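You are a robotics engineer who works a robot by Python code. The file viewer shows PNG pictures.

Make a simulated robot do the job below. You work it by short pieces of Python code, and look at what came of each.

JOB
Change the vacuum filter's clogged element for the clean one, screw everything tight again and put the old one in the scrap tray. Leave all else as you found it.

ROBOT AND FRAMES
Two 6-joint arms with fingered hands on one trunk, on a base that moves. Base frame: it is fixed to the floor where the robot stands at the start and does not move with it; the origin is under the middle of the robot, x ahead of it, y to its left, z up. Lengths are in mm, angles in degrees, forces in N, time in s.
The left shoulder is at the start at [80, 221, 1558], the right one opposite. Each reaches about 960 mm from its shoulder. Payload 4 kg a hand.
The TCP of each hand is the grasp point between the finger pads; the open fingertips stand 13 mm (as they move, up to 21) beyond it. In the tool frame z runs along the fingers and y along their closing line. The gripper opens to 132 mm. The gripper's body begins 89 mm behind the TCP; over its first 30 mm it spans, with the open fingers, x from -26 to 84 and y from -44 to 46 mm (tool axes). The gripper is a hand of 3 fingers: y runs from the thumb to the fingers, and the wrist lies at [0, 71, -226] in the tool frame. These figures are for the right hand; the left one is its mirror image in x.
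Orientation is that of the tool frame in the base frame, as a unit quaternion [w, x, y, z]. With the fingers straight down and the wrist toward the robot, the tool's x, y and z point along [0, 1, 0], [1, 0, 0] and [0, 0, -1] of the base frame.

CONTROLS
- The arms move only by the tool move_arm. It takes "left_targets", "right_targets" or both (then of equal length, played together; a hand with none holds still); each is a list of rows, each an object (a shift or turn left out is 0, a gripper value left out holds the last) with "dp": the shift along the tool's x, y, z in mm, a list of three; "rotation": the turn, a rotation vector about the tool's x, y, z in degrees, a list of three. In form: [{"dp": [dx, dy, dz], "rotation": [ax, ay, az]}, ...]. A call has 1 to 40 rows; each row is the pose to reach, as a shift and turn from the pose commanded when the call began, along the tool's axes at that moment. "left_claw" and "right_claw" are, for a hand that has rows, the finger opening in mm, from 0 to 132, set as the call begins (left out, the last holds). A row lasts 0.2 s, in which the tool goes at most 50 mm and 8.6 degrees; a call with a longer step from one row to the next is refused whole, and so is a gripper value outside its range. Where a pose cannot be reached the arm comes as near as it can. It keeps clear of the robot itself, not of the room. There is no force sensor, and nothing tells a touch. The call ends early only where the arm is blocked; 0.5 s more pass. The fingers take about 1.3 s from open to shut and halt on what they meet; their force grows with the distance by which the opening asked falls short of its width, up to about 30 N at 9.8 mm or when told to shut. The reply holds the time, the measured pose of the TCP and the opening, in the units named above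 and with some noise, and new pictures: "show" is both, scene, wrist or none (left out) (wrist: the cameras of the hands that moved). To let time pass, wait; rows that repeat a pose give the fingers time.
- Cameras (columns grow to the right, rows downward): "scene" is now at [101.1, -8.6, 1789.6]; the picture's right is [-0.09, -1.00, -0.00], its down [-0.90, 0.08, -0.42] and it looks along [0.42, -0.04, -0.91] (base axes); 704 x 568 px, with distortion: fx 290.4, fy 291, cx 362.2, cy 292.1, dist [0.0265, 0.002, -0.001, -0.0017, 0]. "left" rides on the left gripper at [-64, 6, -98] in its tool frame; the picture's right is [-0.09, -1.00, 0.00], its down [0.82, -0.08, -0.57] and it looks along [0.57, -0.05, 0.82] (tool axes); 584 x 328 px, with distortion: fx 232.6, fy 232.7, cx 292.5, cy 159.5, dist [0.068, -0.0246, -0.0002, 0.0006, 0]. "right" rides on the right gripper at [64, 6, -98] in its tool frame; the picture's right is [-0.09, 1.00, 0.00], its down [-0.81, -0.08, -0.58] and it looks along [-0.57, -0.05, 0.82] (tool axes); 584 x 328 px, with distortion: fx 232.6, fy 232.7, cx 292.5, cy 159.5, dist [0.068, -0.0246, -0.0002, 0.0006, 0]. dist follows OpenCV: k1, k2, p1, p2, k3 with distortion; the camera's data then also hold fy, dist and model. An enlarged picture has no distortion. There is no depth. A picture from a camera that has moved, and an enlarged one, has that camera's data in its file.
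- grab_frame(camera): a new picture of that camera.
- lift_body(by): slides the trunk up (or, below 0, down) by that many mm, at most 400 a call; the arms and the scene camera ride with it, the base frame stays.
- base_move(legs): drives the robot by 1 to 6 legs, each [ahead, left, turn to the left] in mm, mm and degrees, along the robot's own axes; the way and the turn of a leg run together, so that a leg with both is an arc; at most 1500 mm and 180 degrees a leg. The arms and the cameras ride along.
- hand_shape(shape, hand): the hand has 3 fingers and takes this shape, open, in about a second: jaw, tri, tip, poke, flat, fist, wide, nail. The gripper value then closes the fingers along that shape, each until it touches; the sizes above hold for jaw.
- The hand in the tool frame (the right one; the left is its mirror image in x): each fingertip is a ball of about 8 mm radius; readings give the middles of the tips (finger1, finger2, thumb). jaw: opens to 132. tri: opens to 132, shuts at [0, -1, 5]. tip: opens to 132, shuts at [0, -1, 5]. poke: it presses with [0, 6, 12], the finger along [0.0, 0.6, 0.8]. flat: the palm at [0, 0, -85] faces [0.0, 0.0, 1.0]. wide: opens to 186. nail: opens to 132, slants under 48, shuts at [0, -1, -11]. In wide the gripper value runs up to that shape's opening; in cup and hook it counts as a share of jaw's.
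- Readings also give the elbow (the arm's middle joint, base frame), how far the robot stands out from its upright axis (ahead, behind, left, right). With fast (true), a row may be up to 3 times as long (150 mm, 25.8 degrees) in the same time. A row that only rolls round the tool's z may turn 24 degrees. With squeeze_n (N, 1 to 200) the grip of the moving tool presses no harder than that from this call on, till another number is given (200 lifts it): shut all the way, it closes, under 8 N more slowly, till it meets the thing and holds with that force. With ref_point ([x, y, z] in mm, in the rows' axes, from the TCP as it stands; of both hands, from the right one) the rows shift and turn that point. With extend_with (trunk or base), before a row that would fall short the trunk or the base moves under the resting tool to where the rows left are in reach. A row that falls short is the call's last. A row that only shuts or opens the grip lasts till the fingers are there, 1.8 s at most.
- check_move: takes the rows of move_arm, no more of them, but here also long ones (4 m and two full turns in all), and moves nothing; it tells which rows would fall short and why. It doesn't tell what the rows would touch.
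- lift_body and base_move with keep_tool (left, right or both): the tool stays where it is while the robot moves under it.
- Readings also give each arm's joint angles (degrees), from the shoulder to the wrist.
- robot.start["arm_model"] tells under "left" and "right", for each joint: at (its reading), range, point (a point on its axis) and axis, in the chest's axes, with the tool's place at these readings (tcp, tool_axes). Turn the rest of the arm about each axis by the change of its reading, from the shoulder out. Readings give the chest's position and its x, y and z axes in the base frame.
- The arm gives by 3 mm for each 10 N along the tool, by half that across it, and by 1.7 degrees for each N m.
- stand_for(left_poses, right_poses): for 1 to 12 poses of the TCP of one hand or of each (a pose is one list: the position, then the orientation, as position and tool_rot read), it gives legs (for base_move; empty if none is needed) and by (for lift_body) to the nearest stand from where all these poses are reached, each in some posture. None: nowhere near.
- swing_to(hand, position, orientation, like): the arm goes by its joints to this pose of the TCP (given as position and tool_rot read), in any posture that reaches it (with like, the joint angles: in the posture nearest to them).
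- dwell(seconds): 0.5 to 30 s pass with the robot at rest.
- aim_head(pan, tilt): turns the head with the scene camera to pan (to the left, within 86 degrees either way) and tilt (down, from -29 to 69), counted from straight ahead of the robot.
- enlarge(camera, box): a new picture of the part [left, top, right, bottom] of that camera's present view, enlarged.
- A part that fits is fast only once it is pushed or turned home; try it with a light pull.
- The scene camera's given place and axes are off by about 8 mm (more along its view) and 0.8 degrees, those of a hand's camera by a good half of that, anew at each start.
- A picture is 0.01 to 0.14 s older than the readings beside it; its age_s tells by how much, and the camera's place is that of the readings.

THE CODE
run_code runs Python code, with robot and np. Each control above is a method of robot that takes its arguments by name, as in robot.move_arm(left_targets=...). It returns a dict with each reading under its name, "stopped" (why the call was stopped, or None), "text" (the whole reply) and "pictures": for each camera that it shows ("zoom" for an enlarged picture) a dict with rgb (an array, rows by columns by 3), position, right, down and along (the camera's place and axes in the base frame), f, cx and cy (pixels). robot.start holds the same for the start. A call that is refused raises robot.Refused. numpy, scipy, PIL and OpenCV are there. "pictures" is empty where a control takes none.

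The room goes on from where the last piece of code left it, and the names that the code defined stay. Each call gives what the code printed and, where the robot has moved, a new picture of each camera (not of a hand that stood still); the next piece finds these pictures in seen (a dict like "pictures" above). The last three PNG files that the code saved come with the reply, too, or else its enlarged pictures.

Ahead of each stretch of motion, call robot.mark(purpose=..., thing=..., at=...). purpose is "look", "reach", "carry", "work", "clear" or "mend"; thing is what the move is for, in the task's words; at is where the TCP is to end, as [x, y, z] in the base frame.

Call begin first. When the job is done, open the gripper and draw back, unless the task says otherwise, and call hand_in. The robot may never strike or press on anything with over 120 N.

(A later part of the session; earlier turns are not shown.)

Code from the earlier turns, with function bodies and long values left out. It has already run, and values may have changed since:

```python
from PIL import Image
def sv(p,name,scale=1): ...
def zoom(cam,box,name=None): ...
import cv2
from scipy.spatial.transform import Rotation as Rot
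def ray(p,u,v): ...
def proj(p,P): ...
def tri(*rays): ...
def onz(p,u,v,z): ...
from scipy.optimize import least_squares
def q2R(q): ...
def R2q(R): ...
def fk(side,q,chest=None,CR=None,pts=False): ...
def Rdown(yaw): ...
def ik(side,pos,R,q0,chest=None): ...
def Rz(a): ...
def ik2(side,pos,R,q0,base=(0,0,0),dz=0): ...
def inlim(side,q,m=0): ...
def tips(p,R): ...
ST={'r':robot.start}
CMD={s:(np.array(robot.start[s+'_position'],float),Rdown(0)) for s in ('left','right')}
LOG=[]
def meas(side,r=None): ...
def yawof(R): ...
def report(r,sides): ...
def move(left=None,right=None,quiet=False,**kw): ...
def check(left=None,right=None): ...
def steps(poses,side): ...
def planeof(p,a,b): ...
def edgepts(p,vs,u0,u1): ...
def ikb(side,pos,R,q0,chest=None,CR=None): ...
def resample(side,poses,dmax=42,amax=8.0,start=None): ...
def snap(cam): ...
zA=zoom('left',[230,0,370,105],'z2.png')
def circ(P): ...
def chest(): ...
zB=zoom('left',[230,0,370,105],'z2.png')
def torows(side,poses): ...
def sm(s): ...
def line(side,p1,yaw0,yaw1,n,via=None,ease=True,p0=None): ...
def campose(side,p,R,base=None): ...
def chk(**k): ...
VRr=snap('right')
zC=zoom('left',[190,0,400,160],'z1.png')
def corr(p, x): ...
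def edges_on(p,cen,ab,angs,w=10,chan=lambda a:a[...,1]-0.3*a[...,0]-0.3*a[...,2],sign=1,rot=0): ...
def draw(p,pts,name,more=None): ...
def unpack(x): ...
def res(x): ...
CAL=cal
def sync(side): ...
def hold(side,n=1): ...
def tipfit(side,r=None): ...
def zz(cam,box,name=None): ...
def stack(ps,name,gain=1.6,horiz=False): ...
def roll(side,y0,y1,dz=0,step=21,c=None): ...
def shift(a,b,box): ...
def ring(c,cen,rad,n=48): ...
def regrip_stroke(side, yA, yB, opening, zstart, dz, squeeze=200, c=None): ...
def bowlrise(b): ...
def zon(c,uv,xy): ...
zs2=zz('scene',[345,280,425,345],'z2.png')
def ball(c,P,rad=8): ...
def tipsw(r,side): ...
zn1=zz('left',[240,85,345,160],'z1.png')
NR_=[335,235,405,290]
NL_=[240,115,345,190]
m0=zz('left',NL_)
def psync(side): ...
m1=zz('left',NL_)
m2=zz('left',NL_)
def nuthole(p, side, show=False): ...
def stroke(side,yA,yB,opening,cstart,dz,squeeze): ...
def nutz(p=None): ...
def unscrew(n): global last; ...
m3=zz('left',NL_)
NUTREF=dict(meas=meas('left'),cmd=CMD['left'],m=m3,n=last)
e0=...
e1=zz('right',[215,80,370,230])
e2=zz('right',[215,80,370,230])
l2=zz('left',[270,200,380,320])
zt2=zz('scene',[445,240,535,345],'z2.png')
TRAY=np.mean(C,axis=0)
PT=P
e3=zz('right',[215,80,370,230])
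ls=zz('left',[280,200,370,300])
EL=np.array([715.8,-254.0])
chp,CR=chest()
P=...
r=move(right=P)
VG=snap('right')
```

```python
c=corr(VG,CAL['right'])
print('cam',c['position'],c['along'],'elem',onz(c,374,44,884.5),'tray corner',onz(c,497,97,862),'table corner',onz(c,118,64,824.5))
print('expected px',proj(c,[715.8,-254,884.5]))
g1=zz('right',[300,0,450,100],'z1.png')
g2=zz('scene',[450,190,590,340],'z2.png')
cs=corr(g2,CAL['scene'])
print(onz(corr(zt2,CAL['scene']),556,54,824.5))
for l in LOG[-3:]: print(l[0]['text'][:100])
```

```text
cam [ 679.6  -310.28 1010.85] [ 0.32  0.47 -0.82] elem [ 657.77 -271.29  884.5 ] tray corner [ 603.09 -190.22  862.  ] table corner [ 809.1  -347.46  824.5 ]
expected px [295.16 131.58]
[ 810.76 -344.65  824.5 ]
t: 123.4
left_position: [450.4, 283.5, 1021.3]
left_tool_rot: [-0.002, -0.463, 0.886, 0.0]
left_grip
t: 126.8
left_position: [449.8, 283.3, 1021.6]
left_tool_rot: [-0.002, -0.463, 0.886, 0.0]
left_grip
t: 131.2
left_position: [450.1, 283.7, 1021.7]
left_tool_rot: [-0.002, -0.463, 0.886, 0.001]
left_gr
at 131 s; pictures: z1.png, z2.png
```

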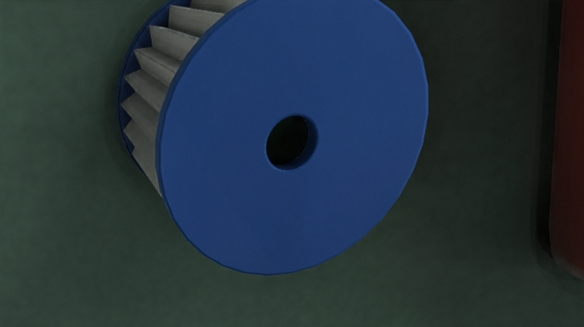

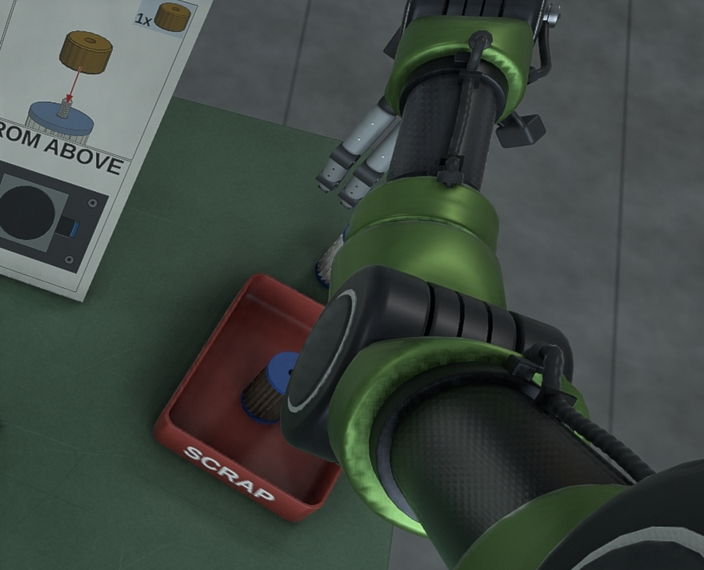

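```python
c=corr(g1,CAL['right']); E1=onz(c,292,142,884.5); print(E1)
EL=E1[:2]+np.array([1.0,-1.5])   # offset this camera showed at the stud
psync('right')
robot.mark(purpose='reach',thing="clean element",at=[659,-273,871])
P=line('right',np.r_[EL,906],151,151,4)
r=move(right=P)
f0=zz('right',[225,80,370,180],'z1.png'); VG=snap('right'); VG['tips']=tipsw(r,'right')
```

```text
[ 657.59 -271.16  884.5 ]
t 132.4 stopped None chest [-97.5, 3.0, 1479.7] base [-105.5, 2.9, 24.9]
  right pos [ 657.7 -270.7  907. ] yaw 150.7 err [-0.89, 1.96, 1.0] roterr [-0.12, 0.2, -0.33] w 65.2 q [33.0, 24.8, 0.0, 68.3, -16.3, -56.2, -154.2]
at 132 s; pictures: scene, right, z1.png
```

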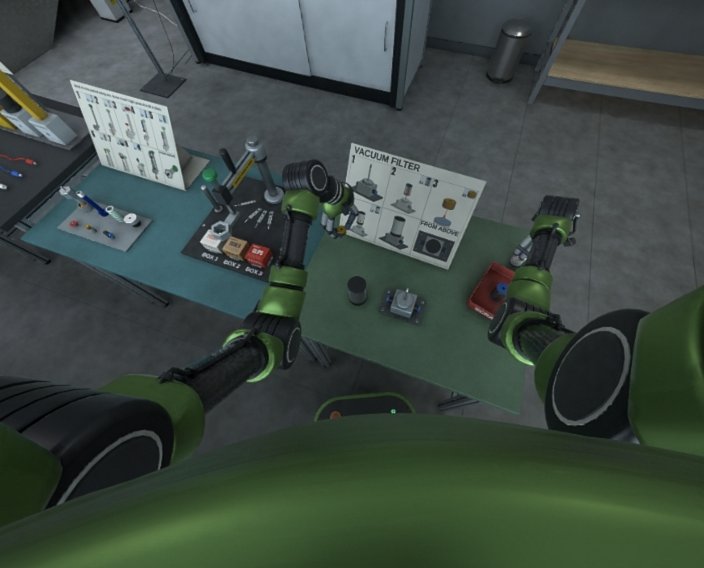

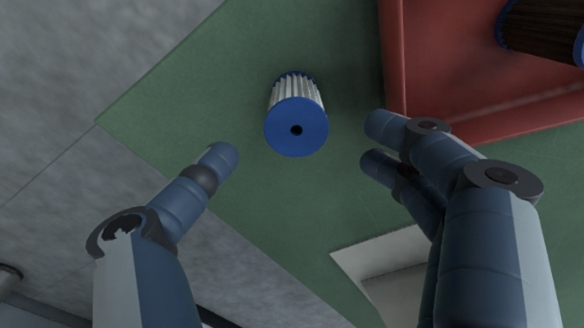

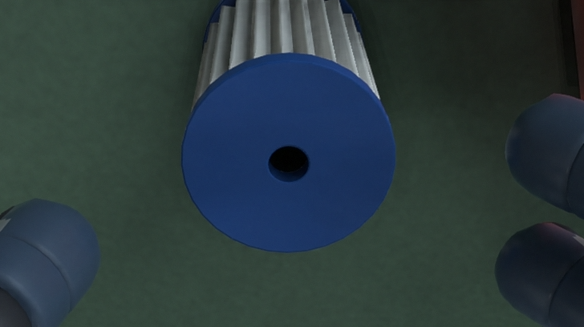

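```python
def intool(p,side,uv,ztool):
    c=corr(p,CAL[side]); t,Rt=p['tcp']; o,d=ray(c,*uv); o=Rt.T@(o-t); d=Rt.T@d
    return o+d*(ztool-o[2])/d[2]
nat=intool(e3,'right',(316,194),-13.2); print('old in grip',nat,'stud in e2',intool(e2,'right',(313,230),-25.0))
now=intool(f0,'right',(289,164),907-884.5); print('now',now)
p,Rm=meas('right'); d=Rm@np.r_[now[:2]-nat[:2],0]; print(d)
c=CMD['right'][0]+d
P=[(np.r_[c[:2],z],Rdown(151)) for z in (897,884,874,870.3)]
r=move(right=P)
f1=zz('right',[215,80,370,230])
print(ST['r']['right_fingertips'])
stack([e1,f1],'z1.png',1.6)
```

```text
old in grip [ -2.72   3.98 -13.2 ] stud in e2 [ -1.47   1.93 -25.  ]
now [ 2.22 -0.09 22.5 ]
[ 1.13 -6.3   0.01]
t 133.8 stopped None chest [-97.2, 2.9, 1479.7] base [-105.5, 2.9, 24.9]
  right pos [ 659.2 -278.7  871. ] yaw 150.7 err [-0.52, 0.25, 0.7] roterr [-0.08, 0.35, -0.33] w 65.2 q [33.6, 26.2, 0.0, 59.9, -17.4, -49.5, -152.4]
[[11.5, 40.7, 4.8], [-11.7, 40.6, 5.3], [-0.6, -41.8, 3.6]]
at 134 s; pictures: scene, right, z1.png
```

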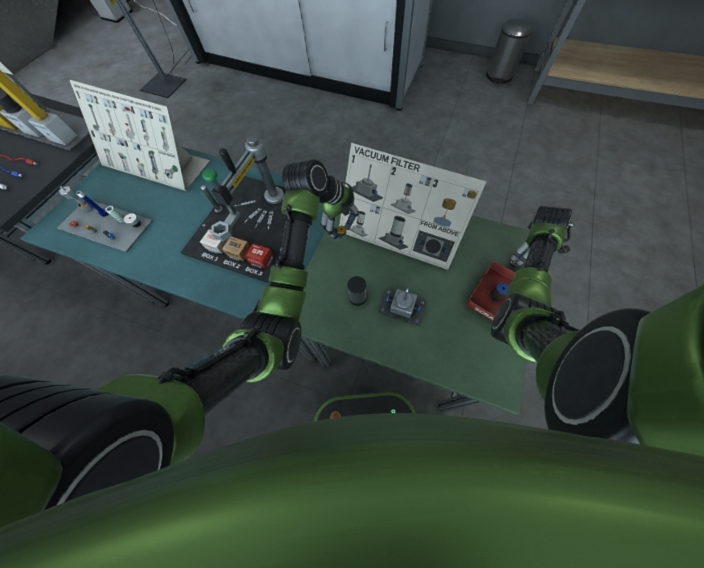

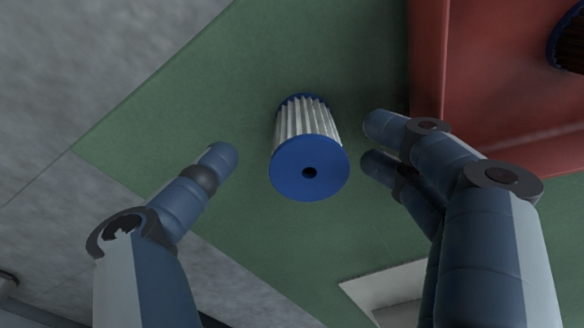

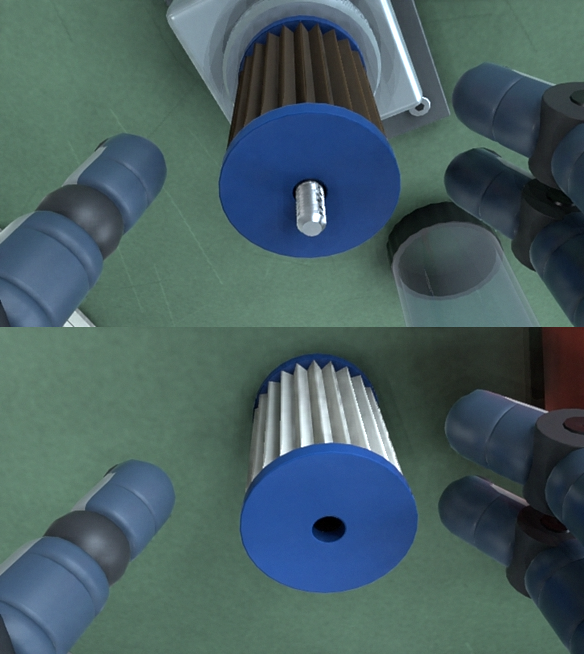

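```python
blue=lambda a:a[...,2]-0.5*a[...,0]-0.5*a[...,1]
def capfit(p,side,uv,rad=20,angs=np.arange(5,176,8),show=None):
    c=corr(p,CAL[side]); t,Rt=p['tcp']
    # start: hole pixel, search depth
    o,d=ray(c,*uv); best=None
    X=o+d*110
    sc=p['f']
    for w in (22,8,4):
        th=np.linspace(0,2*np.pi,360,endpoint=False)
        ring_=np.array([proj(c,X+rad*(Rt[:,0]*np.cos(a)+Rt[:,1]*np.sin(a))) for a in th])
        (cx,cy),(A,B),an=cv2.fitEllipse(ring_.astype(np.float32))
        ab=((ring_[:,0].max()-ring_[:,0].min())/2,(ring_[:,1].max()-ring_[:,1].min())/2)
        E=edges_on(p,(cx,cy),ab,angs,w=w,chan=blue,sign=-1)
        def f(X):
            out=[]
            for u,v in E:
                o_,d_=ray(c,u,v); P=o_+d_*((X-o_)@Rt[:,2])/(d_@Rt[:,2]); out.append(np.linalg.norm(P-X)-rad)
            return np.r_[out,(proj(c,X)-uv)*0.2]
        s=least_squares(f,X,loss='soft_l1',f_scale=0.15); X=s.x
    return Rt.T@(X-t),X,np.abs(s.fun).mean(),E
ims=[]
for nm,p,uv in (('e0',e0,(310,163)),('e1',e1,(310,192)),('e2',e2,(315,194)),('e3',e3,(316,194)),('f0',f0,(289,164)),('f1',f1,(329,202))):
    a,X,er,E=capfit(p,'right',uv); print(nm,'tool',a,'base',X,round(er,2),p['tcp'][0])
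    if nm in('e3','f1'): ims.append(draw(p,E,None))
Image.fromarray(np.vstack(ims)).save('z1.png')
```

```text
e0 tool [21.05  3.17 -2.05] base [354.61  31.81 991.89] 0.33 [364.8  50.5 989.8]
e1 tool [ -1.94   1.63 -11.62] base [363.3   51.97 943.53] 0.04 [364.1  49.6 931.9]
e2 tool [ -2.26   2.49 -12.2 ] base [362.6   52.06 944.02] 0.06 [364.1  49.1 931.8]
e3 tool [ -2.63   3.7  -13.33] base [ 501.26 -226.79  887.32] 0.06 [ 502.5 -231.2  874. ]
f0 tool [ 32.27   1.58 -22.57] base [ 640.59 -298.01  929.68] 0.75 [ 657.7 -270.7  907. ]
f1 tool [-4.73  6.75 -9.81] base [ 655.69 -271.26  880.83] 0.04 [ 659.2 -278.7  871. ]
at 134 s; pictures: z1.png
```

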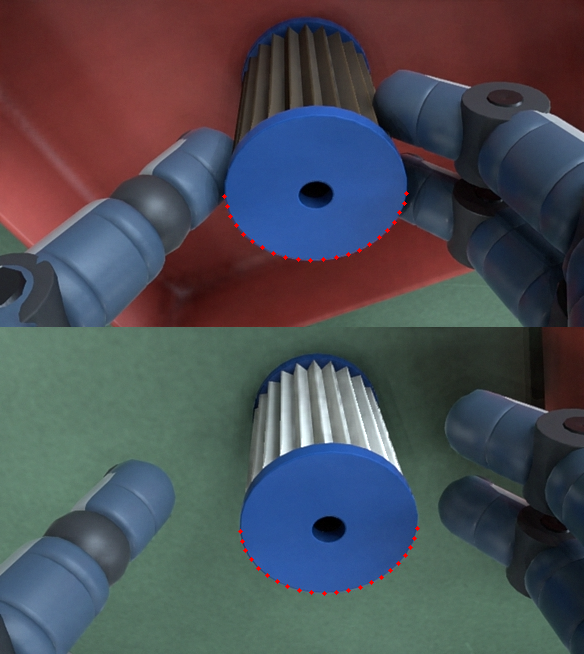

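```python
def avgmount(ps):
    T=[];Rs=[]
    for p in ps:
        t,Rt=p['tcp']; T.append(Rt.T@(p['position']-t)); C=np.c_[p['right'],p['down'],p['along']]; u,_,vt=np.linalg.svd(Rt.T@C); Rs.append(u@vt)
    print(np.array(T)); return np.mean(T,0),Rot.from_matrix(Rs).mean().as_matrix()
MOUNT={'right':avgmount([VRr,e0,e1,e2,e3,f0,f1,g1 ]),'left':avgmount([zA,zB,zC,m0,m1,m2,m3,zn1])}
def fixed(p,side):
    q=dict(p); T,C=MOUNT[side]; q['position']=T; q['right'],q['down'],q['along']=C.T; q['tcp']=(np.zeros(3),np.eye(3)); return q
for nm,p,uv in (('e1',e1,(310,192)),('e2',e2,(315,194)),('e3',e3,(316,194)),('f1',f1,(329,202))):
    a,X,er,E=capfit(fixed(p,'right'),'right',uv); print(nm,'tool',a,round(er,2))
```

```text
[[ 63.96   7.16 -97.47]
 [ 64.09   6.15 -97.2 ]
 [ 64.4    5.82 -97.71]
 [ 64.33   5.64 -97.81]
 [ 63.7    6.82 -99.  ]
 [ 66.3    4.89 -98.66]
 [ 65.4    6.72 -96.9 ]
 [ 64.69   5.1  -97.47]]
[[-63.93   3.6  -97.46]
 [-63.47   5.39 -98.72]
 [-63.89   6.05 -97.19]
 [-63.8    4.55 -95.13]
 [-63.39   5.56 -97.11]
 [-64.33   7.06 -97.95]
 [-64.29   6.89 -98.02]
 [-65.78   4.53 -98.08]]
e1 tool [ -1.59   1.9  -11.59] 0.04
e2 tool [ -1.84   2.93 -12.1 ] 0.06
e3 tool [ -1.89   3.16 -12.23] 0.05
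f1 tool [ -5.59   5.9  -10.69] 0.04
at 134 s; pictures: none, as the robot has not moved
```

```python
for s,sx in (('left',-1),('right',1)): MOUNT[s]=(np.array([64.*sx,6,-98]),MOUNT[s][1])
Rc=CMD['right'][1]; c=CMD['right'][0]+Rc@np.array([-3.6,2.7,1.3])
robot.mark(purpose='reach',thing="clean element",at=[float(v) for v in c])
r=move(right=[(c,Rc)],right_claw=52)
f1b=zz('right',[215,80,370,230])
print(capfit(fixed(f1b,'right'),'right',(316,194))[0])
stack([e3,f1b],'z1.png',1.6)
```

```text
t 134.5 stopped None chest [-97.2, 3.0, 1479.7] base [-105.5, 2.9, 24.9]
  right pos [ 659.2 -274.1  868.5] yaw 150.8 err [0.1, 0.4, -0.5] roterr [-0.08, 0.35, -0.17] w 51.5 q [33.2, 26.1, 0.0, 59.9, -17.8, -49.5, -151.8]
[ -2.6    3.26 -12.29]
at 135 s; pictures: scene, right, z1.png
```

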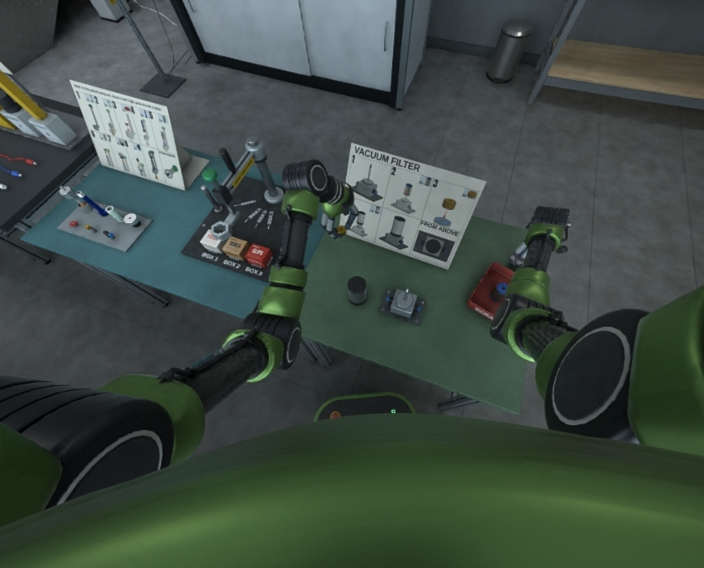

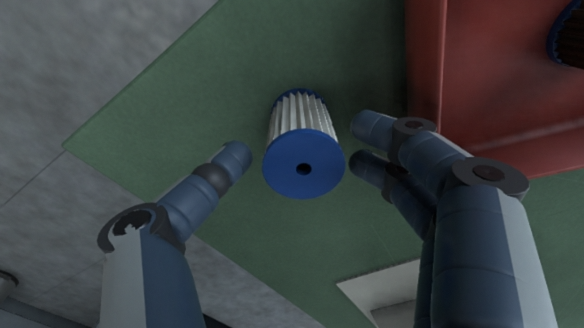

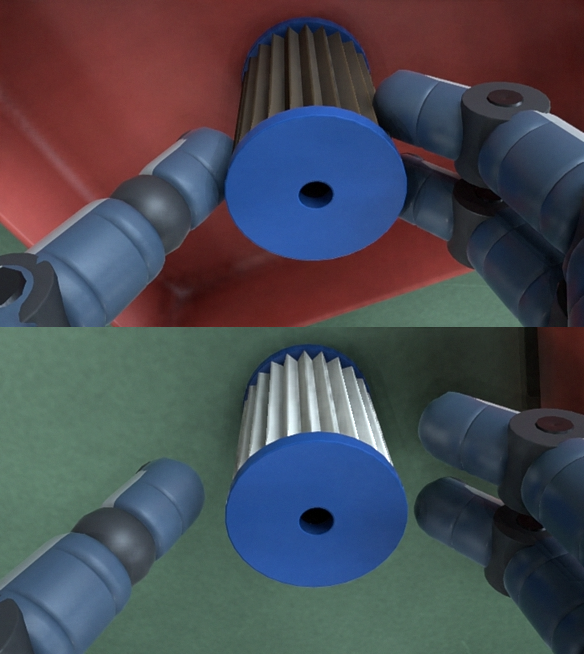

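```python
r=move(right=hold('right'),right_claw=0,squeeze_n=8); tipfit('right')
f2=zz('right',[215,80,370,230])
print(capfit(fixed(f2,'right'),'right',(316,194))[0])
stack([e3,f2],'z1.png',1.6)
print('bottom shift',shift(e3,f2,(255,12,365,30)), 'top shift',shift(e3,f2,(270,170,360,265)))
```

```text
t 136.0 stopped None chest [-97.2, 2.9, 1479.7] base [-105.5, 2.9, 24.9]
  right pos [ 659.3 -274.   868.4] yaw 150.8 err [0.2, 0.5, -0.6] roterr [-0.08, 0.35, -0.17] w 34.8 q [33.2, 26.1, 0.0, 59.9, -17.8, -49.5, -151.8]
   tips [[12.0, 25.8, 5.2], [-12.1, 25.5, 5.6], [-0.1, -23.2, 2.3]] ctr tool [0.24 2.71] r-8 17.91 ctr base [ 656.79 -272.89  864.05]
[ -2.55   4.58 -12.95]
bottom shift (array([184.  ,  96.48], dtype=float32), 0.5798982381820679) top shift (array([8.21, 0.66], dtype=float32), 0.7692993879318237)
at 136 s; pictures: scene, right, z1.png
```

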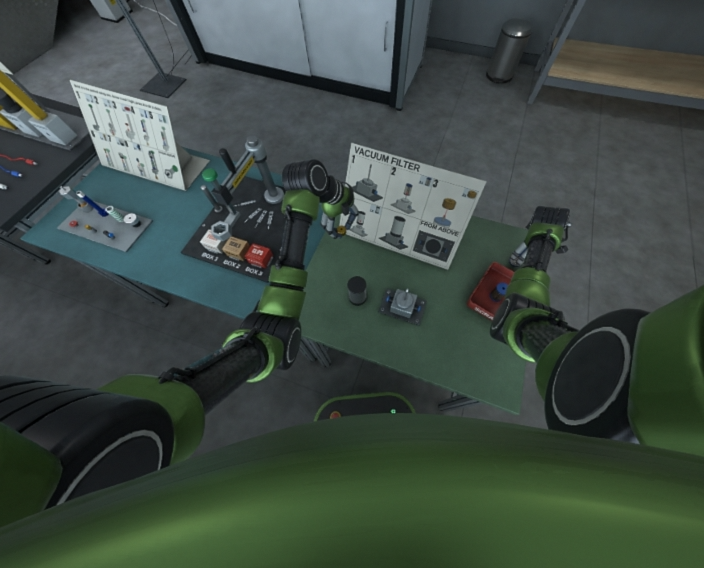

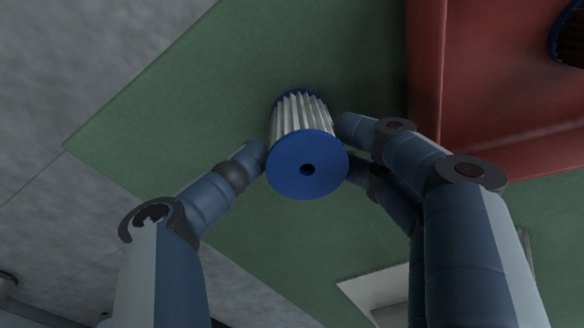

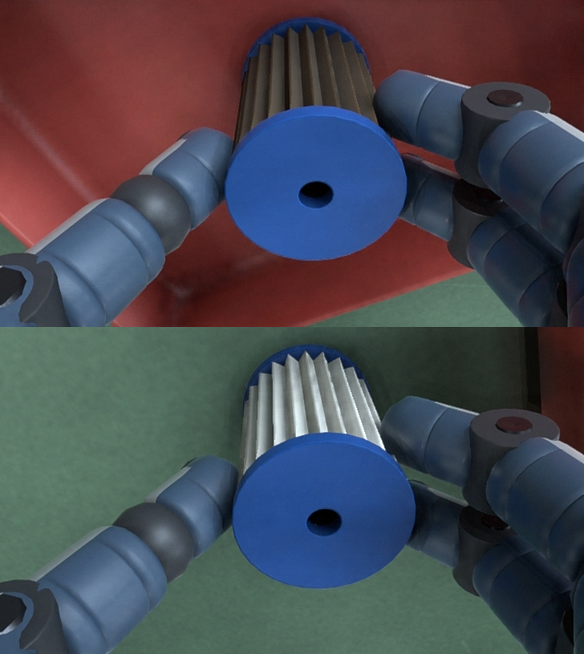

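```python
robot.mark(purpose='carry',thing="clean element: onto the filter's stud",at=[364,49,931])
r=robot.lift_body(by=105,keep_tool='left'); ST['r']=r
CMD['right']=(CMD['right'][0]+[0,0,105],CMD['right'][1]); report(r,['left','right']); print(r['trunk travel left (down, up)'])
psync('right')
P=line('right',[364.5,49,1016],151,160,14,via=[450,-150,1035])
print(chk(right=P),steps(P,'right'))
r=move(right=P)
f3=zz('right',[215,80,370,230]); h0=zz('left',[285,255,365,328]); f3w=zz('right',[245,40,345,125])
print(capfit(fixed(f3,'right'),'right',(322,194))[0])
stack([f3,f3w],'z1.png',1.6); stack([h0],'z2.png',1.8)
zs5=zz('scene',[370,270,440,335],'z3.png')
```

```text
t 138.2 stopped None chest [-98.4, 4.8, 1583.4] base [-105.5, 2.9, 24.9]
  left pos [ 449.6  283.4 1021.1] yaw 145.2 err [1.6, -1.6, -0.9] roterr [-0.0, 0.26, 0.18] w 20.2 q [-15.6, 21.8, 0.0, 74.4, 29.0, -67.9, 131.5]
  right pos [ 659.5 -273.   974.1] yaw 150.8 err [0.4, 1.5, 0.1] roterr [-0.12, 0.2, -0.23] w 33.6 q [33.2, 25.9, 0.0, 60.5, -17.7, -49.8, -151.9]
[-837.0, 3.0]
every row is in reach [(21.4, 0.4), (27.5, 0.5), (32.2, 0.6), (35.6, 0.7), (37.8, 0.7), (39.0, 0.8), (39.3, 0.8), (38.8, 0.8), (37.4, 0.8), (35.4, 0.7), (32.5, 0.7), (28.8, 0.6), (24.2, 0.5), (18.7, 0.4)]
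t 141.9 stopped None chest [-98.6, 5.2, 1583.5] base [-105.5, 2.9, 24.9]
  right pos [ 364.5   50.2 1016.5] yaw 160.0 err [0.0, 1.2, 0.5] roterr [-0.07, 0.09, 0.05] w 32.4 q [-20.3, -7.5, 0.0, 110.1, -35.9, -84.5, -116.9]
[ -2.46   3.54 -12.46]
at 142 s; pictures: scene, right, z1.png, z2.png, z3.png
```

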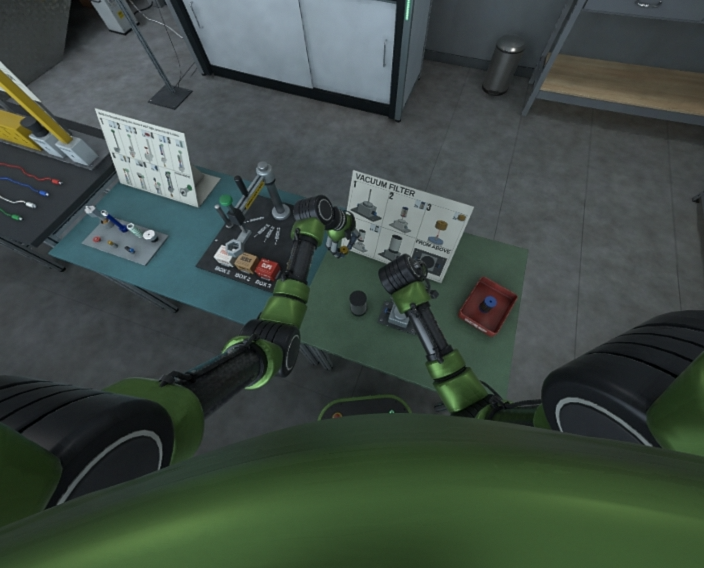

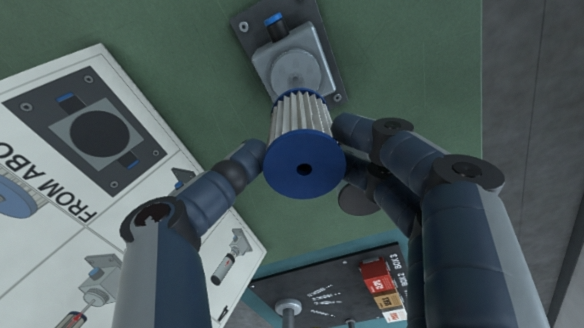

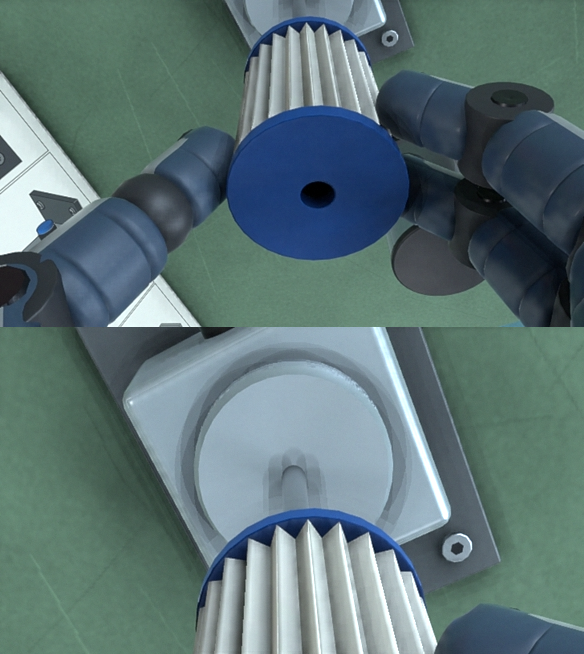

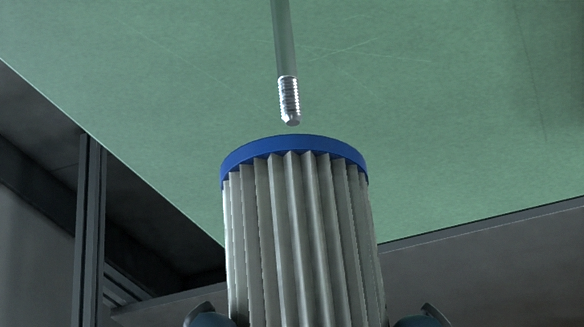

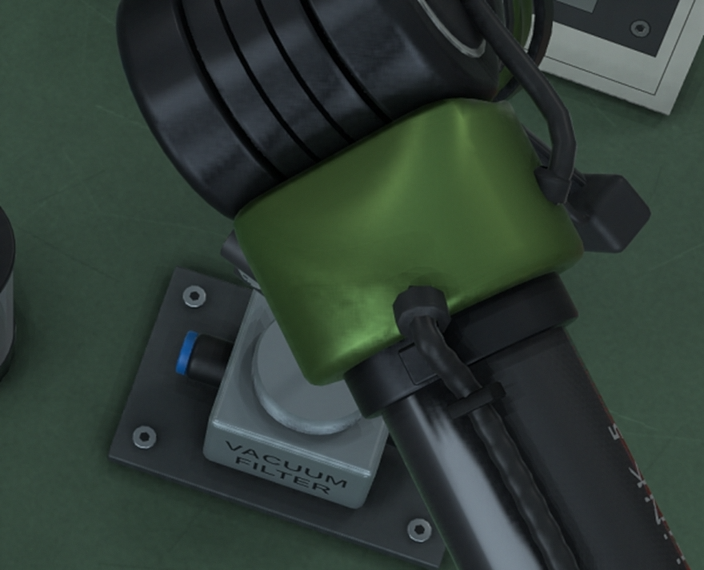

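```python
def ringfit(p,c,X0,rad,angs,chan,sign,ax=np.eye(3),ws=(8,4,3),freer=False):
    # circle of known height; fit centre in its plane
    X=np.array(X0,float); r_=rad
    for w in ws:
        th=np.linspace(0,2*np.pi,360,endpoint=False)
        ring_=np.array([proj(c,X+r_*(ax[:,0]*np.cos(a)+ax[:,1]*np.sin(a))) for a in th]).astype(np.float32)
        (cx,cy),(A,B),an=cv2.fitEllipse(ring_)
        if abs(np.sin(np.radians(an)))>0.707: A,B,an=B,A,an-90
        if an>90: an-=180
        E=edges_on(p,(cx,cy),(A/2,B/2),angs,w=w,chan=chan,sign=sign,rot=an)
        def f(x):
            Y=X+ax[:,0]*x[0]+ax[:,1]*x[1]; out=[]
            for u,v in E:
                o_,d_=ray(c,u,v); P=o_+d_*((Y-o_)@ax[:,2])/(d_@ax[:,2]); out.append(np.linalg.norm(P-Y)-(x[2] if freer else r_))
            return out
        s=least_squares(f,[0,0,r_],loss='soft_l1',f_scale=0.1); X=X+ax[:,0]*s.x[0]+ax[:,1]*s.x[1]
        if freer: r_=s.x[2]
    return X,r_,np.abs(s.fun).mean(),E
lum=lambda a:a.mean(2)
def toolcam(p,side): return corr(fixed(p,side),CAL[side])
ims=[]
for nm,p,zb in (('e1',e1,48.4),('e2',e2,48),('e3',e3,48),('f3',f3,47.6),('f3w',f3w,47.6)):
    X,r_,er,E=ringfit(p,toolcam(p,'right'),[-1.5,2,zb],20,np.arange(215,326,6),blue,-1); print(nm,'bottom',X,round(er,2))
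    if nm in('e1','f3w'): ims.append(draw(p,E,None))
c=toolcam(f3w,'right')
X,r_,er,E=ringfit(f3w,c,[-1.5,2,131.5],26,np.r_[np.arange(160,260,8),np.arange(-20,30,8)],lum,-1,freer=True); print('spigot',X,r_,er); ims.append(draw(f3w,E,None))
Image.fromarray(np.vstack(ims)).save('z1.png')
def planept(c,uv,z): return onz(c,*uv,z)
print('stud e0',planept(toolcam(e0,'right'),(312,194),989.8-956.5),'stud e1',planept(toolcam(e1,'right'),(311,229),931.9-956.5))
Rm=meas('right')[1]
scr=Rm.T@np.array([32.84,57.84,0])
print('FL screw f3w',planept(c,(457,221),1016.5-832)-scr,'e0',planept(toolcam(e0,'right'),(466,128),989.8-832)-scr)
cl=corr(h0,CAL['left'])
S=zon(cl,(292,121),(364.2,49.4)); print('stud (left cam)',S)
Bl=zon(cl,(220.5,178),(364.2,49.4));Br=zon(cl,(368.5,178),(364.2,49.4)); Bm=zon(cl,(294.5,178),(364.2,49.4)); print(Bm,np.linalg.norm(Bl-Br),'offset tool y',(Bm-S)@Rm[:,1])
print('vertical line px',proj(cl,S),proj(cl,S+[0,0,15]),proj(cl,S+[0,0,55]),proj(cl,S-[0,0,30]))
```

```text
e1 bottom [-2.28  1.29 48.4 ] 0.01
e2 bottom [-2.46  2.26 48.  ] 0.03
e3 bottom [-2.7   2.43 48.  ] 0.03
f3 bottom [-2.46  3.07 47.6 ] 0.03
f3w bottom [-2.53  3.12 47.6 ] 0.0
spigot [ -1.88   1.36 131.5 ] 24.319880164913904 0.12212252334522038
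stud e0 [-0.76  1.76 33.3 ] stud e1 [ -1.85   1.91 -24.6 ]
FL screw f3w [ 21.21  62.13 184.62] e0 [ 21.94  61.36 157.92]
stud (left cam) [364.44  49.3  958.8 ]
[363.5   49.68 974.21] 39.816019347745 offset tool y 1.0299196035082843
vertical line px [292. 121.] [298.06 176.2 ] [316.96 348.37] [281.21  22.72]
at 142 s; pictures: z1.png
```

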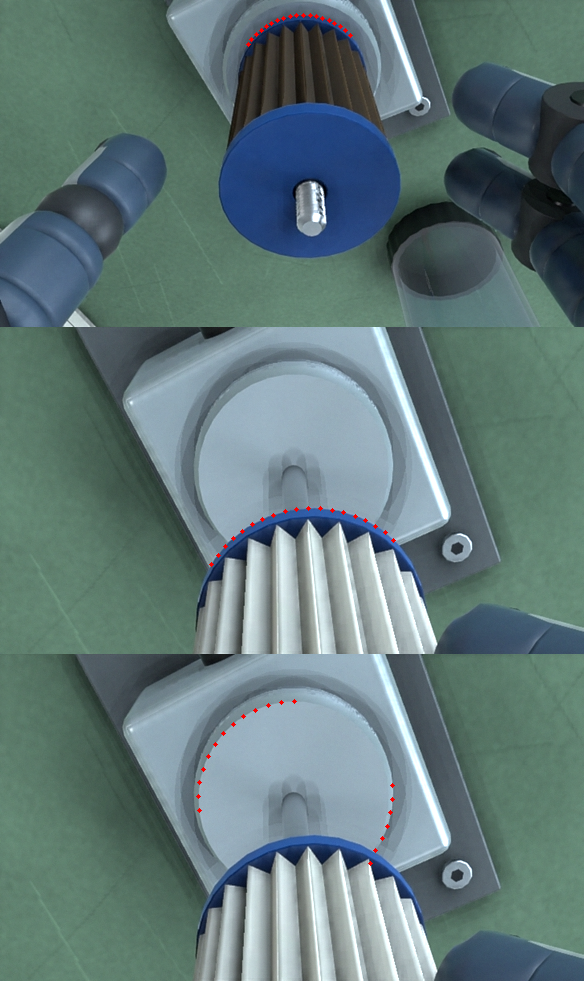

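```python
Rc=CMD['right'][1]; c=CMD['right'][0]+Rc@np.array([0.9,-1.0,0])
P=[(np.r_[c[:2],z],Rc) for z in (1012,1008,1005,1002,999,996)]
r=move(right=P)
f4=zz('right',[215,80,370,230]); h1=zz('left',[285,255,365,328])
print(capfit(fixed(f4,'right'),'right',(318,194))[0], ringfit(f4,toolcam(f4,'right'),[-1.5,2,47.6],20,np.arange(215,326,6),blue,-1)[0])
stack([f4,h1],'z1.png',1.7)
```

```text
t 143.5 stopped None chest [-98.6, 5.2, 1583.5] base [-105.5, 2.9, 24.9]
  right pos [364.3  47.7 996.9] yaw 160.0 err [-0.83, -0.11, 0.9] roterr [-0.07, 0.09, 0.05] w 32.4 q [-20.1, -7.8, 0.0, 107.0, -36.1, -81.7, -115.2]
[ -2.51   3.53 -12.42] [-2.46  3.12 47.6 ]
at 144 s; pictures: scene, right, z1.png
```

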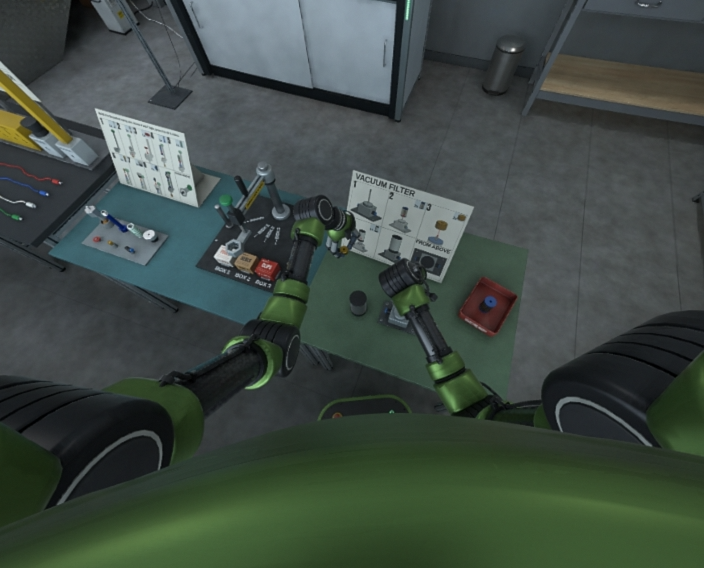

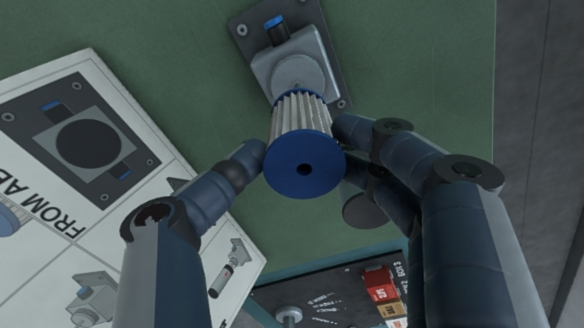

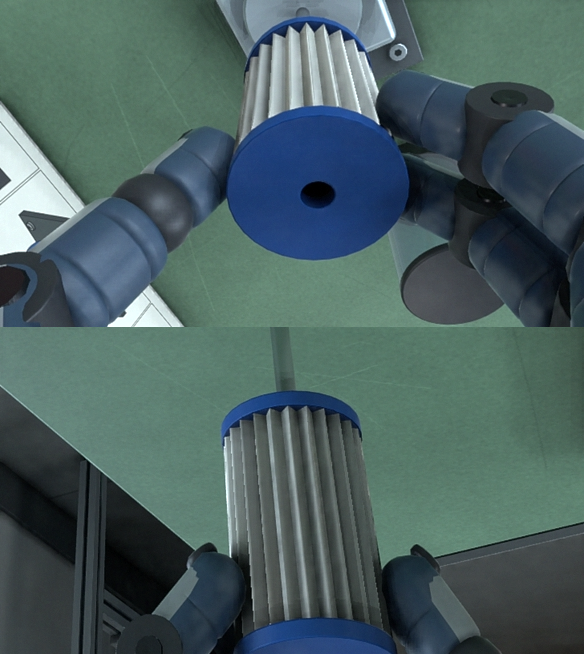

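```python
P=[(np.r_[c[:2],z],Rc) for z in (988,976,964,954,948,944,940,936,933,930.5)]
r=move(right=P)
f5=zz('right',[215,80,370,230]); h2=zz('left',[270,200,380,320])
print(capfit(fixed(f5,'right'),'right',(318,194))[0], ringfit(f5,toolcam(f5,'right'),[-1.5,2,47.6],20,np.arange(215,326,6),blue,-1)[0])
stack([e2,f5],'z1.png',1.7); stack([l2,h2],'z2.png',1.7)
```

```text
t 145.9 stopped None chest [-98.6, 5.2, 1583.5] base [-105.5, 2.9, 24.9]
  right pos [364.5  48.1 931.5] yaw 160.0 err [-0.63, 0.29, 1.0] roterr [-0.07, 0.09, 0.05] w 32.4 q [-20.0, -7.4, 0.0, 95.7, -37.5, -72.9, -108.6]
[ -2.37   3.55 -12.6 ] [-2.5   3.14 47.6 ]
at 146 s; pictures: scene, right, z1.png, z2.png
```

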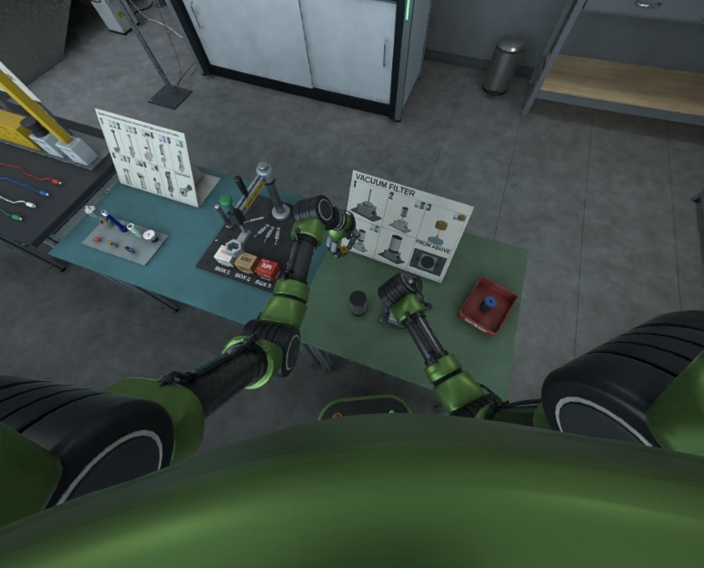

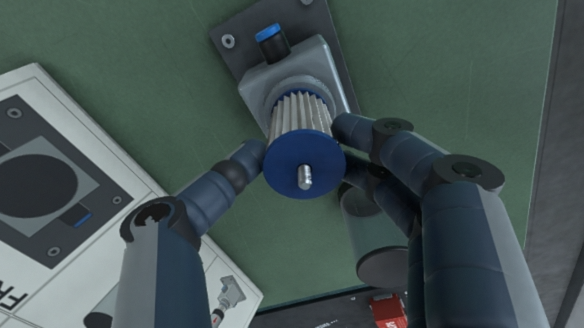

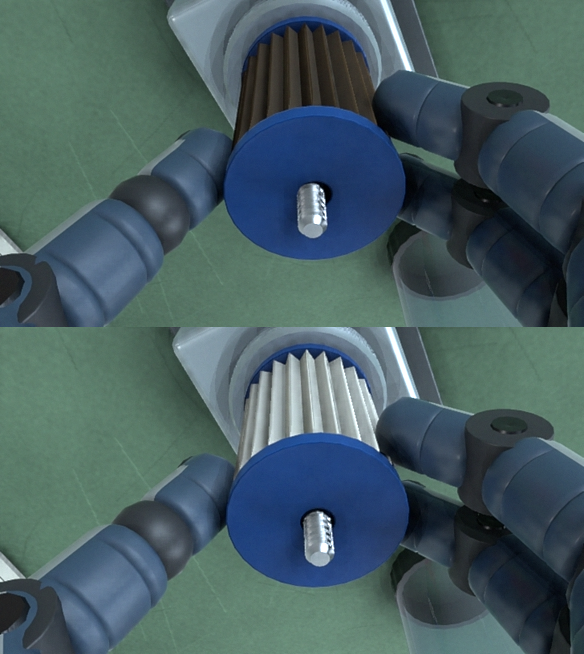

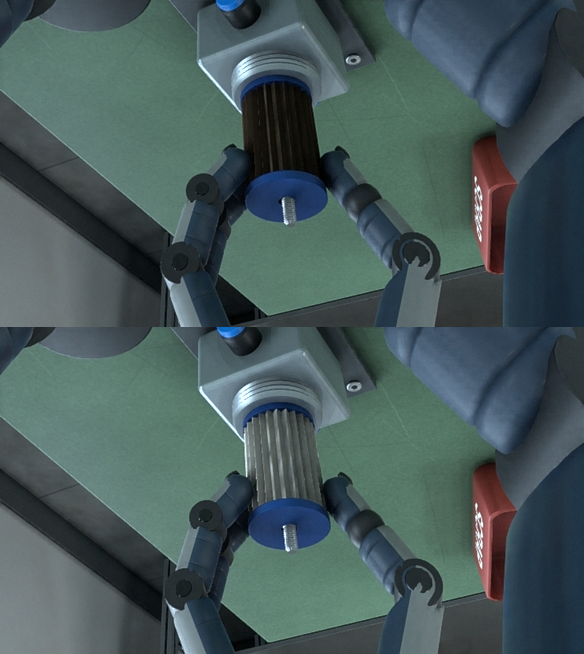

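```python
CMD['left']=(np.mean([l[0]['left_position'] for l in LOG[-4:]],axis=0),CMD['left'][1]); print(CMD['left'][0])
c=CMD['right'][0]
PR=hold('right')+[(np.r_[c[:2],z],Rdown(160)) for z in (942,962,984)]
PR+=line('right',[385,-195,1018],160,165,9,via=[368,10,1022],p0=PR[-1][0])
PL=hold('left',6)+line('left',[363.6,49.6,977],145,145,11,via=[378,95,1020])
print([round(np.linalg.norm((a[0]-b[0])[:2])) for a,b in zip(PL,PR+PR[-1:]*5)],chk(left=PL,right=PR),steps(PL,'left'),steps(PR,'right'))
print([p[0].round() for p in PL])
```

```text
[ 449.07  283.68 1022.08]
[250, 250, 250, 250, 256, 267, 262, 259, 259, 264, 274, 284, 291, 273, 260, 251, 246] every row is in reach [(0.0, 0.0), (0.0, 0.0), (0.0, 0.0), (0.0, 0.0), (0.0, 0.0), (0.0, 0.0), (22.5, 0.0), (28.9, 0.0), (32.4, 0.0), (33.2, 0.0), (31.8, 0.0), (28.7, 0.0), (24.6, 0.0), (20.1, 0.0), (15.5, 0.0), (11.4, 0.0), (7.6, 0.0)] [(0.0, 0.0), (11.5, 0.0), (20.0, 0.0), (22.0, 0.0), (8.3, 0.4), (13.6, 0.5), (20.1, 0.6), (27.3, 0.7), (34.1, 0.7), (39.0, 0.7), (40.6, 0.6), (37.6, 0.5), (29.0, 0.4)]
[array([ 449.,  284., 1022.]), array([ 449.,  284., 1022.]), array([ 449.,  284., 1022.]), array([ 449.,  284., 1022.]), array([ 449.,  284., 1022.]), array([ 449.,  284., 1022.]), array([ 441.,  263., 1022.]), array([ 431.,  236., 1021.]), array([ 420.,  205., 1019.]), array([ 408.,  174., 1016.]), array([ 397.,  145., 1012.]), array([ 388.,  118., 1007.]), array([ 379.,   96., 1001.]), array([373.,  78., 994.]), array([368.,  64., 988.]), array([365.,  55., 982.]), array([364.,  50., 977.])]
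at 146 s; pictures: scene
```

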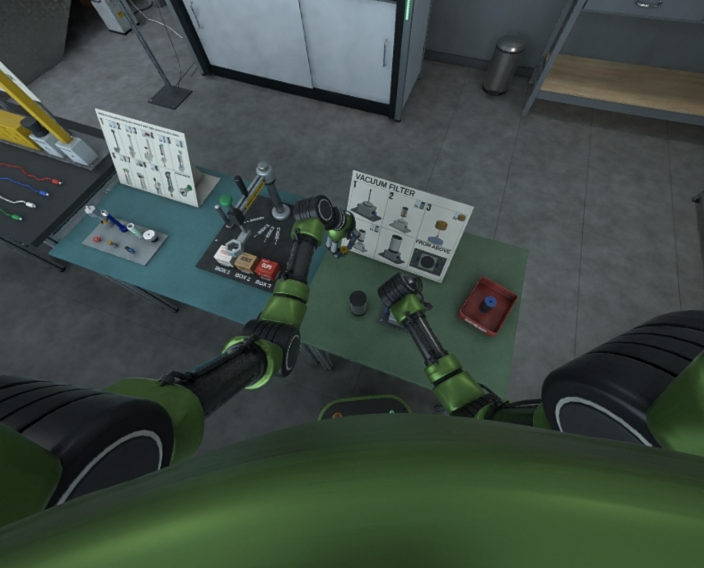

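```python
robot.mark(purpose='carry',thing="knurled nut: back onto the stud (the right hand lets go of the clean element and draws back)",at=[364,49,962])
r=move(left=PL,right=PR,right_claw=132)
m4=zz('left',NL_); n4=zz('right',NR_); m4w=zz('left',[215,10,385,180])
print('nut in hand shift',shift(NUTREF['m'],m4,(200,100,380,260)))
stack([NUTREF['m'],m4],'z1.png',1.8); stack([NUTREF['n'],n4],'z2.png',1.8)
zs6=zz('scene',[375,285,425,335],'z3.png')
```

```text
t 151.8 stopped None chest [-100.0, 3.8, 1583.1] base [-105.5, 2.9, 24.9]
  left pos [363.4  49.3 976.9] yaw 145.2 err [-0.2, -0.3, -0.1] roterr [-0.11, 0.2, 0.18] w 19.8 q [-44.0, 11.1, 0.0, 82.0, 12.5, -54.8, 160.5]
  right pos [ 385.8 -194.9 1018.7] yaw 164.7 err [0.8, 0.1, 0.7] roterr [-0.07, 0.09, -0.27] w 132.1 q [28.1, -19.5, 0.0, 120.7, -8.8, -62.1, -166.6]
nut in hand shift (array([ 9.52, -1.04], dtype=float32), 0.9604526162147522)
at 152 s; pictures: scene, right, left, z1.png, z2.png, z3.png
```

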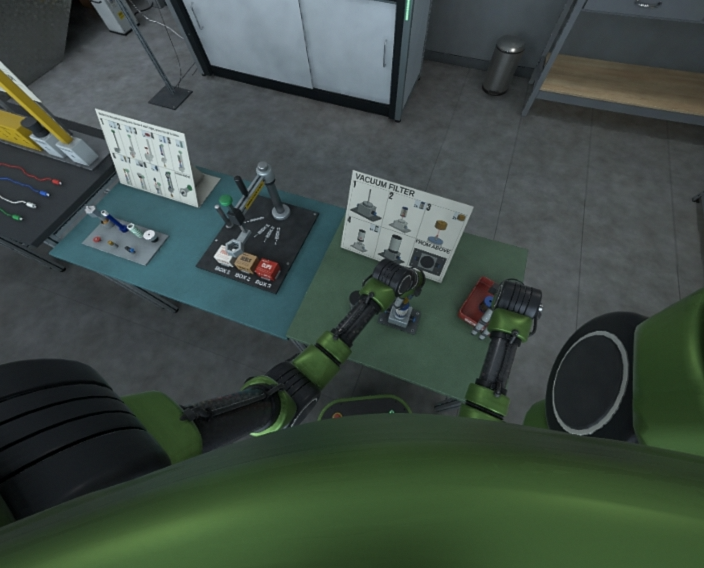

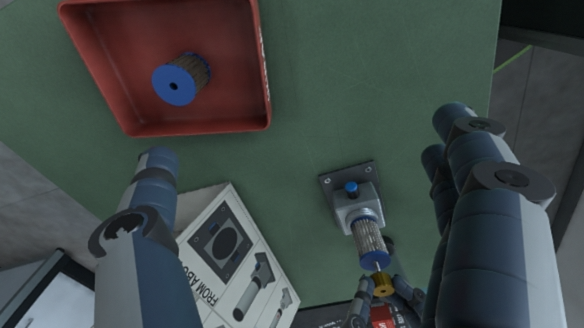

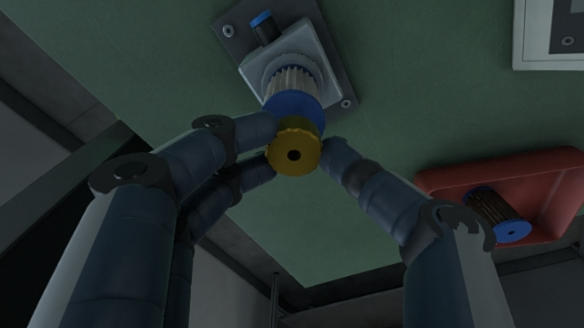

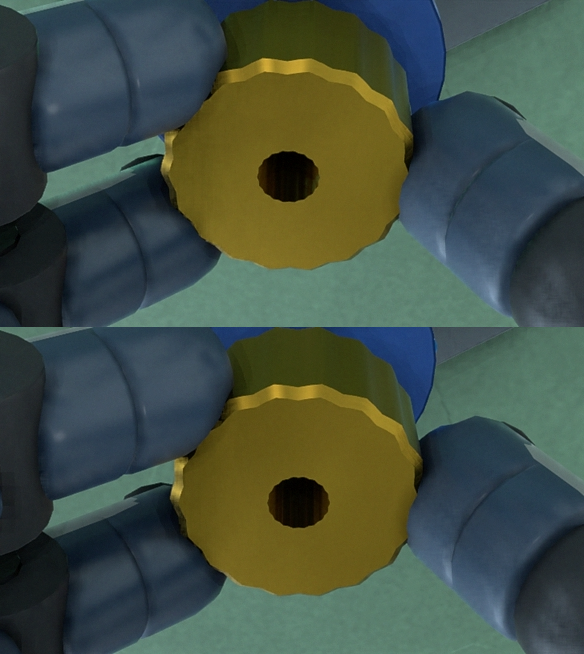

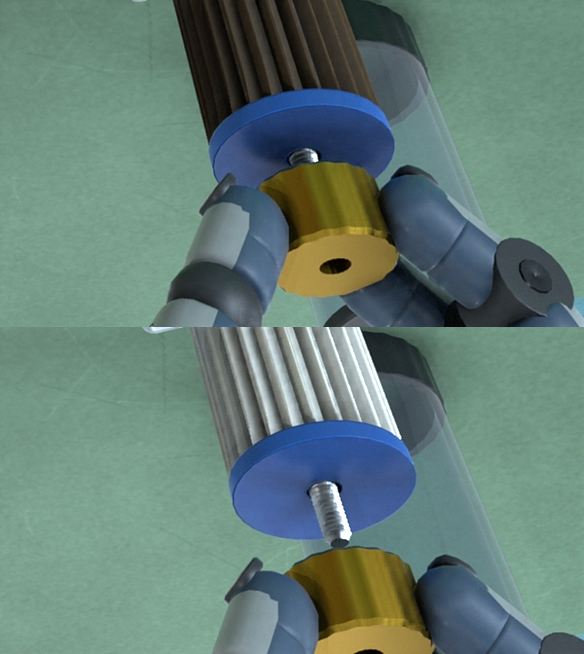

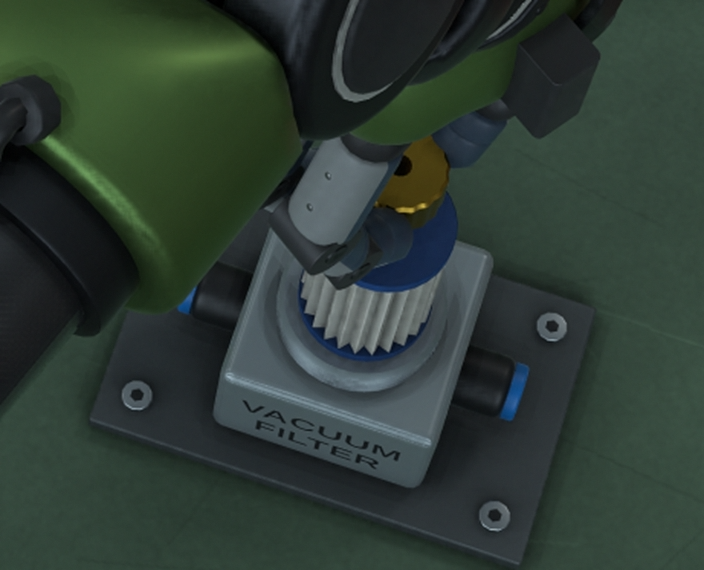

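```python
NR2=[345,245,415,305]
n5=zz('right',NR2); stack([n5],'z1.png',1.8)
h=nuthole(n5,'right'); print(h)
cr=corr(n5,CAL['right']); cr4=corr(n4,CAL['right'])
S=zon(cr4,(339,214),(364.2,49.4)); S0=zon(cr4,(325,160),(364.2,49.4)); Nn=zon(cr,h[0][1],(364.2,49.4)); print('right: stud top',S,'stud foot',S0,'nut',Nn)
cs=corr(zs6,CAL['scene'])
scr=[onz(cs,*uv,832) for uv in [(136,395),(552,327),(494,515)]]; ctr=(scr[0]+scr[1])/2; print('scene: plate ctr',ctr,'nut',onz(cs,403,166,979.7))
cs2=corr(zs2,CAL['scene']); scr=[onz(cs2,*uv,832) for uv in [(296,376),(615,323)]]; print('  earlier: plate ctr',(scr[0]+scr[1])/2,'nut',onz(cs2,490,228,960))
# left camera, tool frame
for nm,p,uv,zt_ in (('m0 (on stud, free)',m0,(286,178),961.5-960),('ref',NUTREF['m'],(289,176),-2.8),('now',m4,(298.5,175),-2.8)):
    print(nm,onz(toolcam(p,'left'),*uv,zt_))
X,r_,er,E=ringfit(m4w,toolcam(m4w,'left'),[0,0,976.9-944.5],20,np.r_[np.arange(160,200,8),np.arange(-20,20,8),np.arange(200,340,10)],blue,-1); print('element cap (lower edge?)',X,er)
draw(m4w,E,'z2.png')
```

```text
[(np.int32(420), array([308.14, 250.81]))]
right: stud top [364.24  49.4  955.77] stud foot [363.68  49.4  943.5 ] nut [365.67  49.4  979.53]
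scene: plate ctr [363.64  50.76 832.  ] nut [365.77  50.67 979.7 ]
  earlier: plate ctr [363.72  50.86 832.  ] nut [364.33  51.02 960.  ]
m0 (on stud, free) [3.13 0.88 1.5 ]
ref [-0.13  0.81 -2.8 ]
now [-0.35 -0.22 -2.8 ]
element cap (lower edge?) [-0.36  0.82 32.4 ] 0.18694831369543716
at 152 s; pictures: z1.png, z2.png
```

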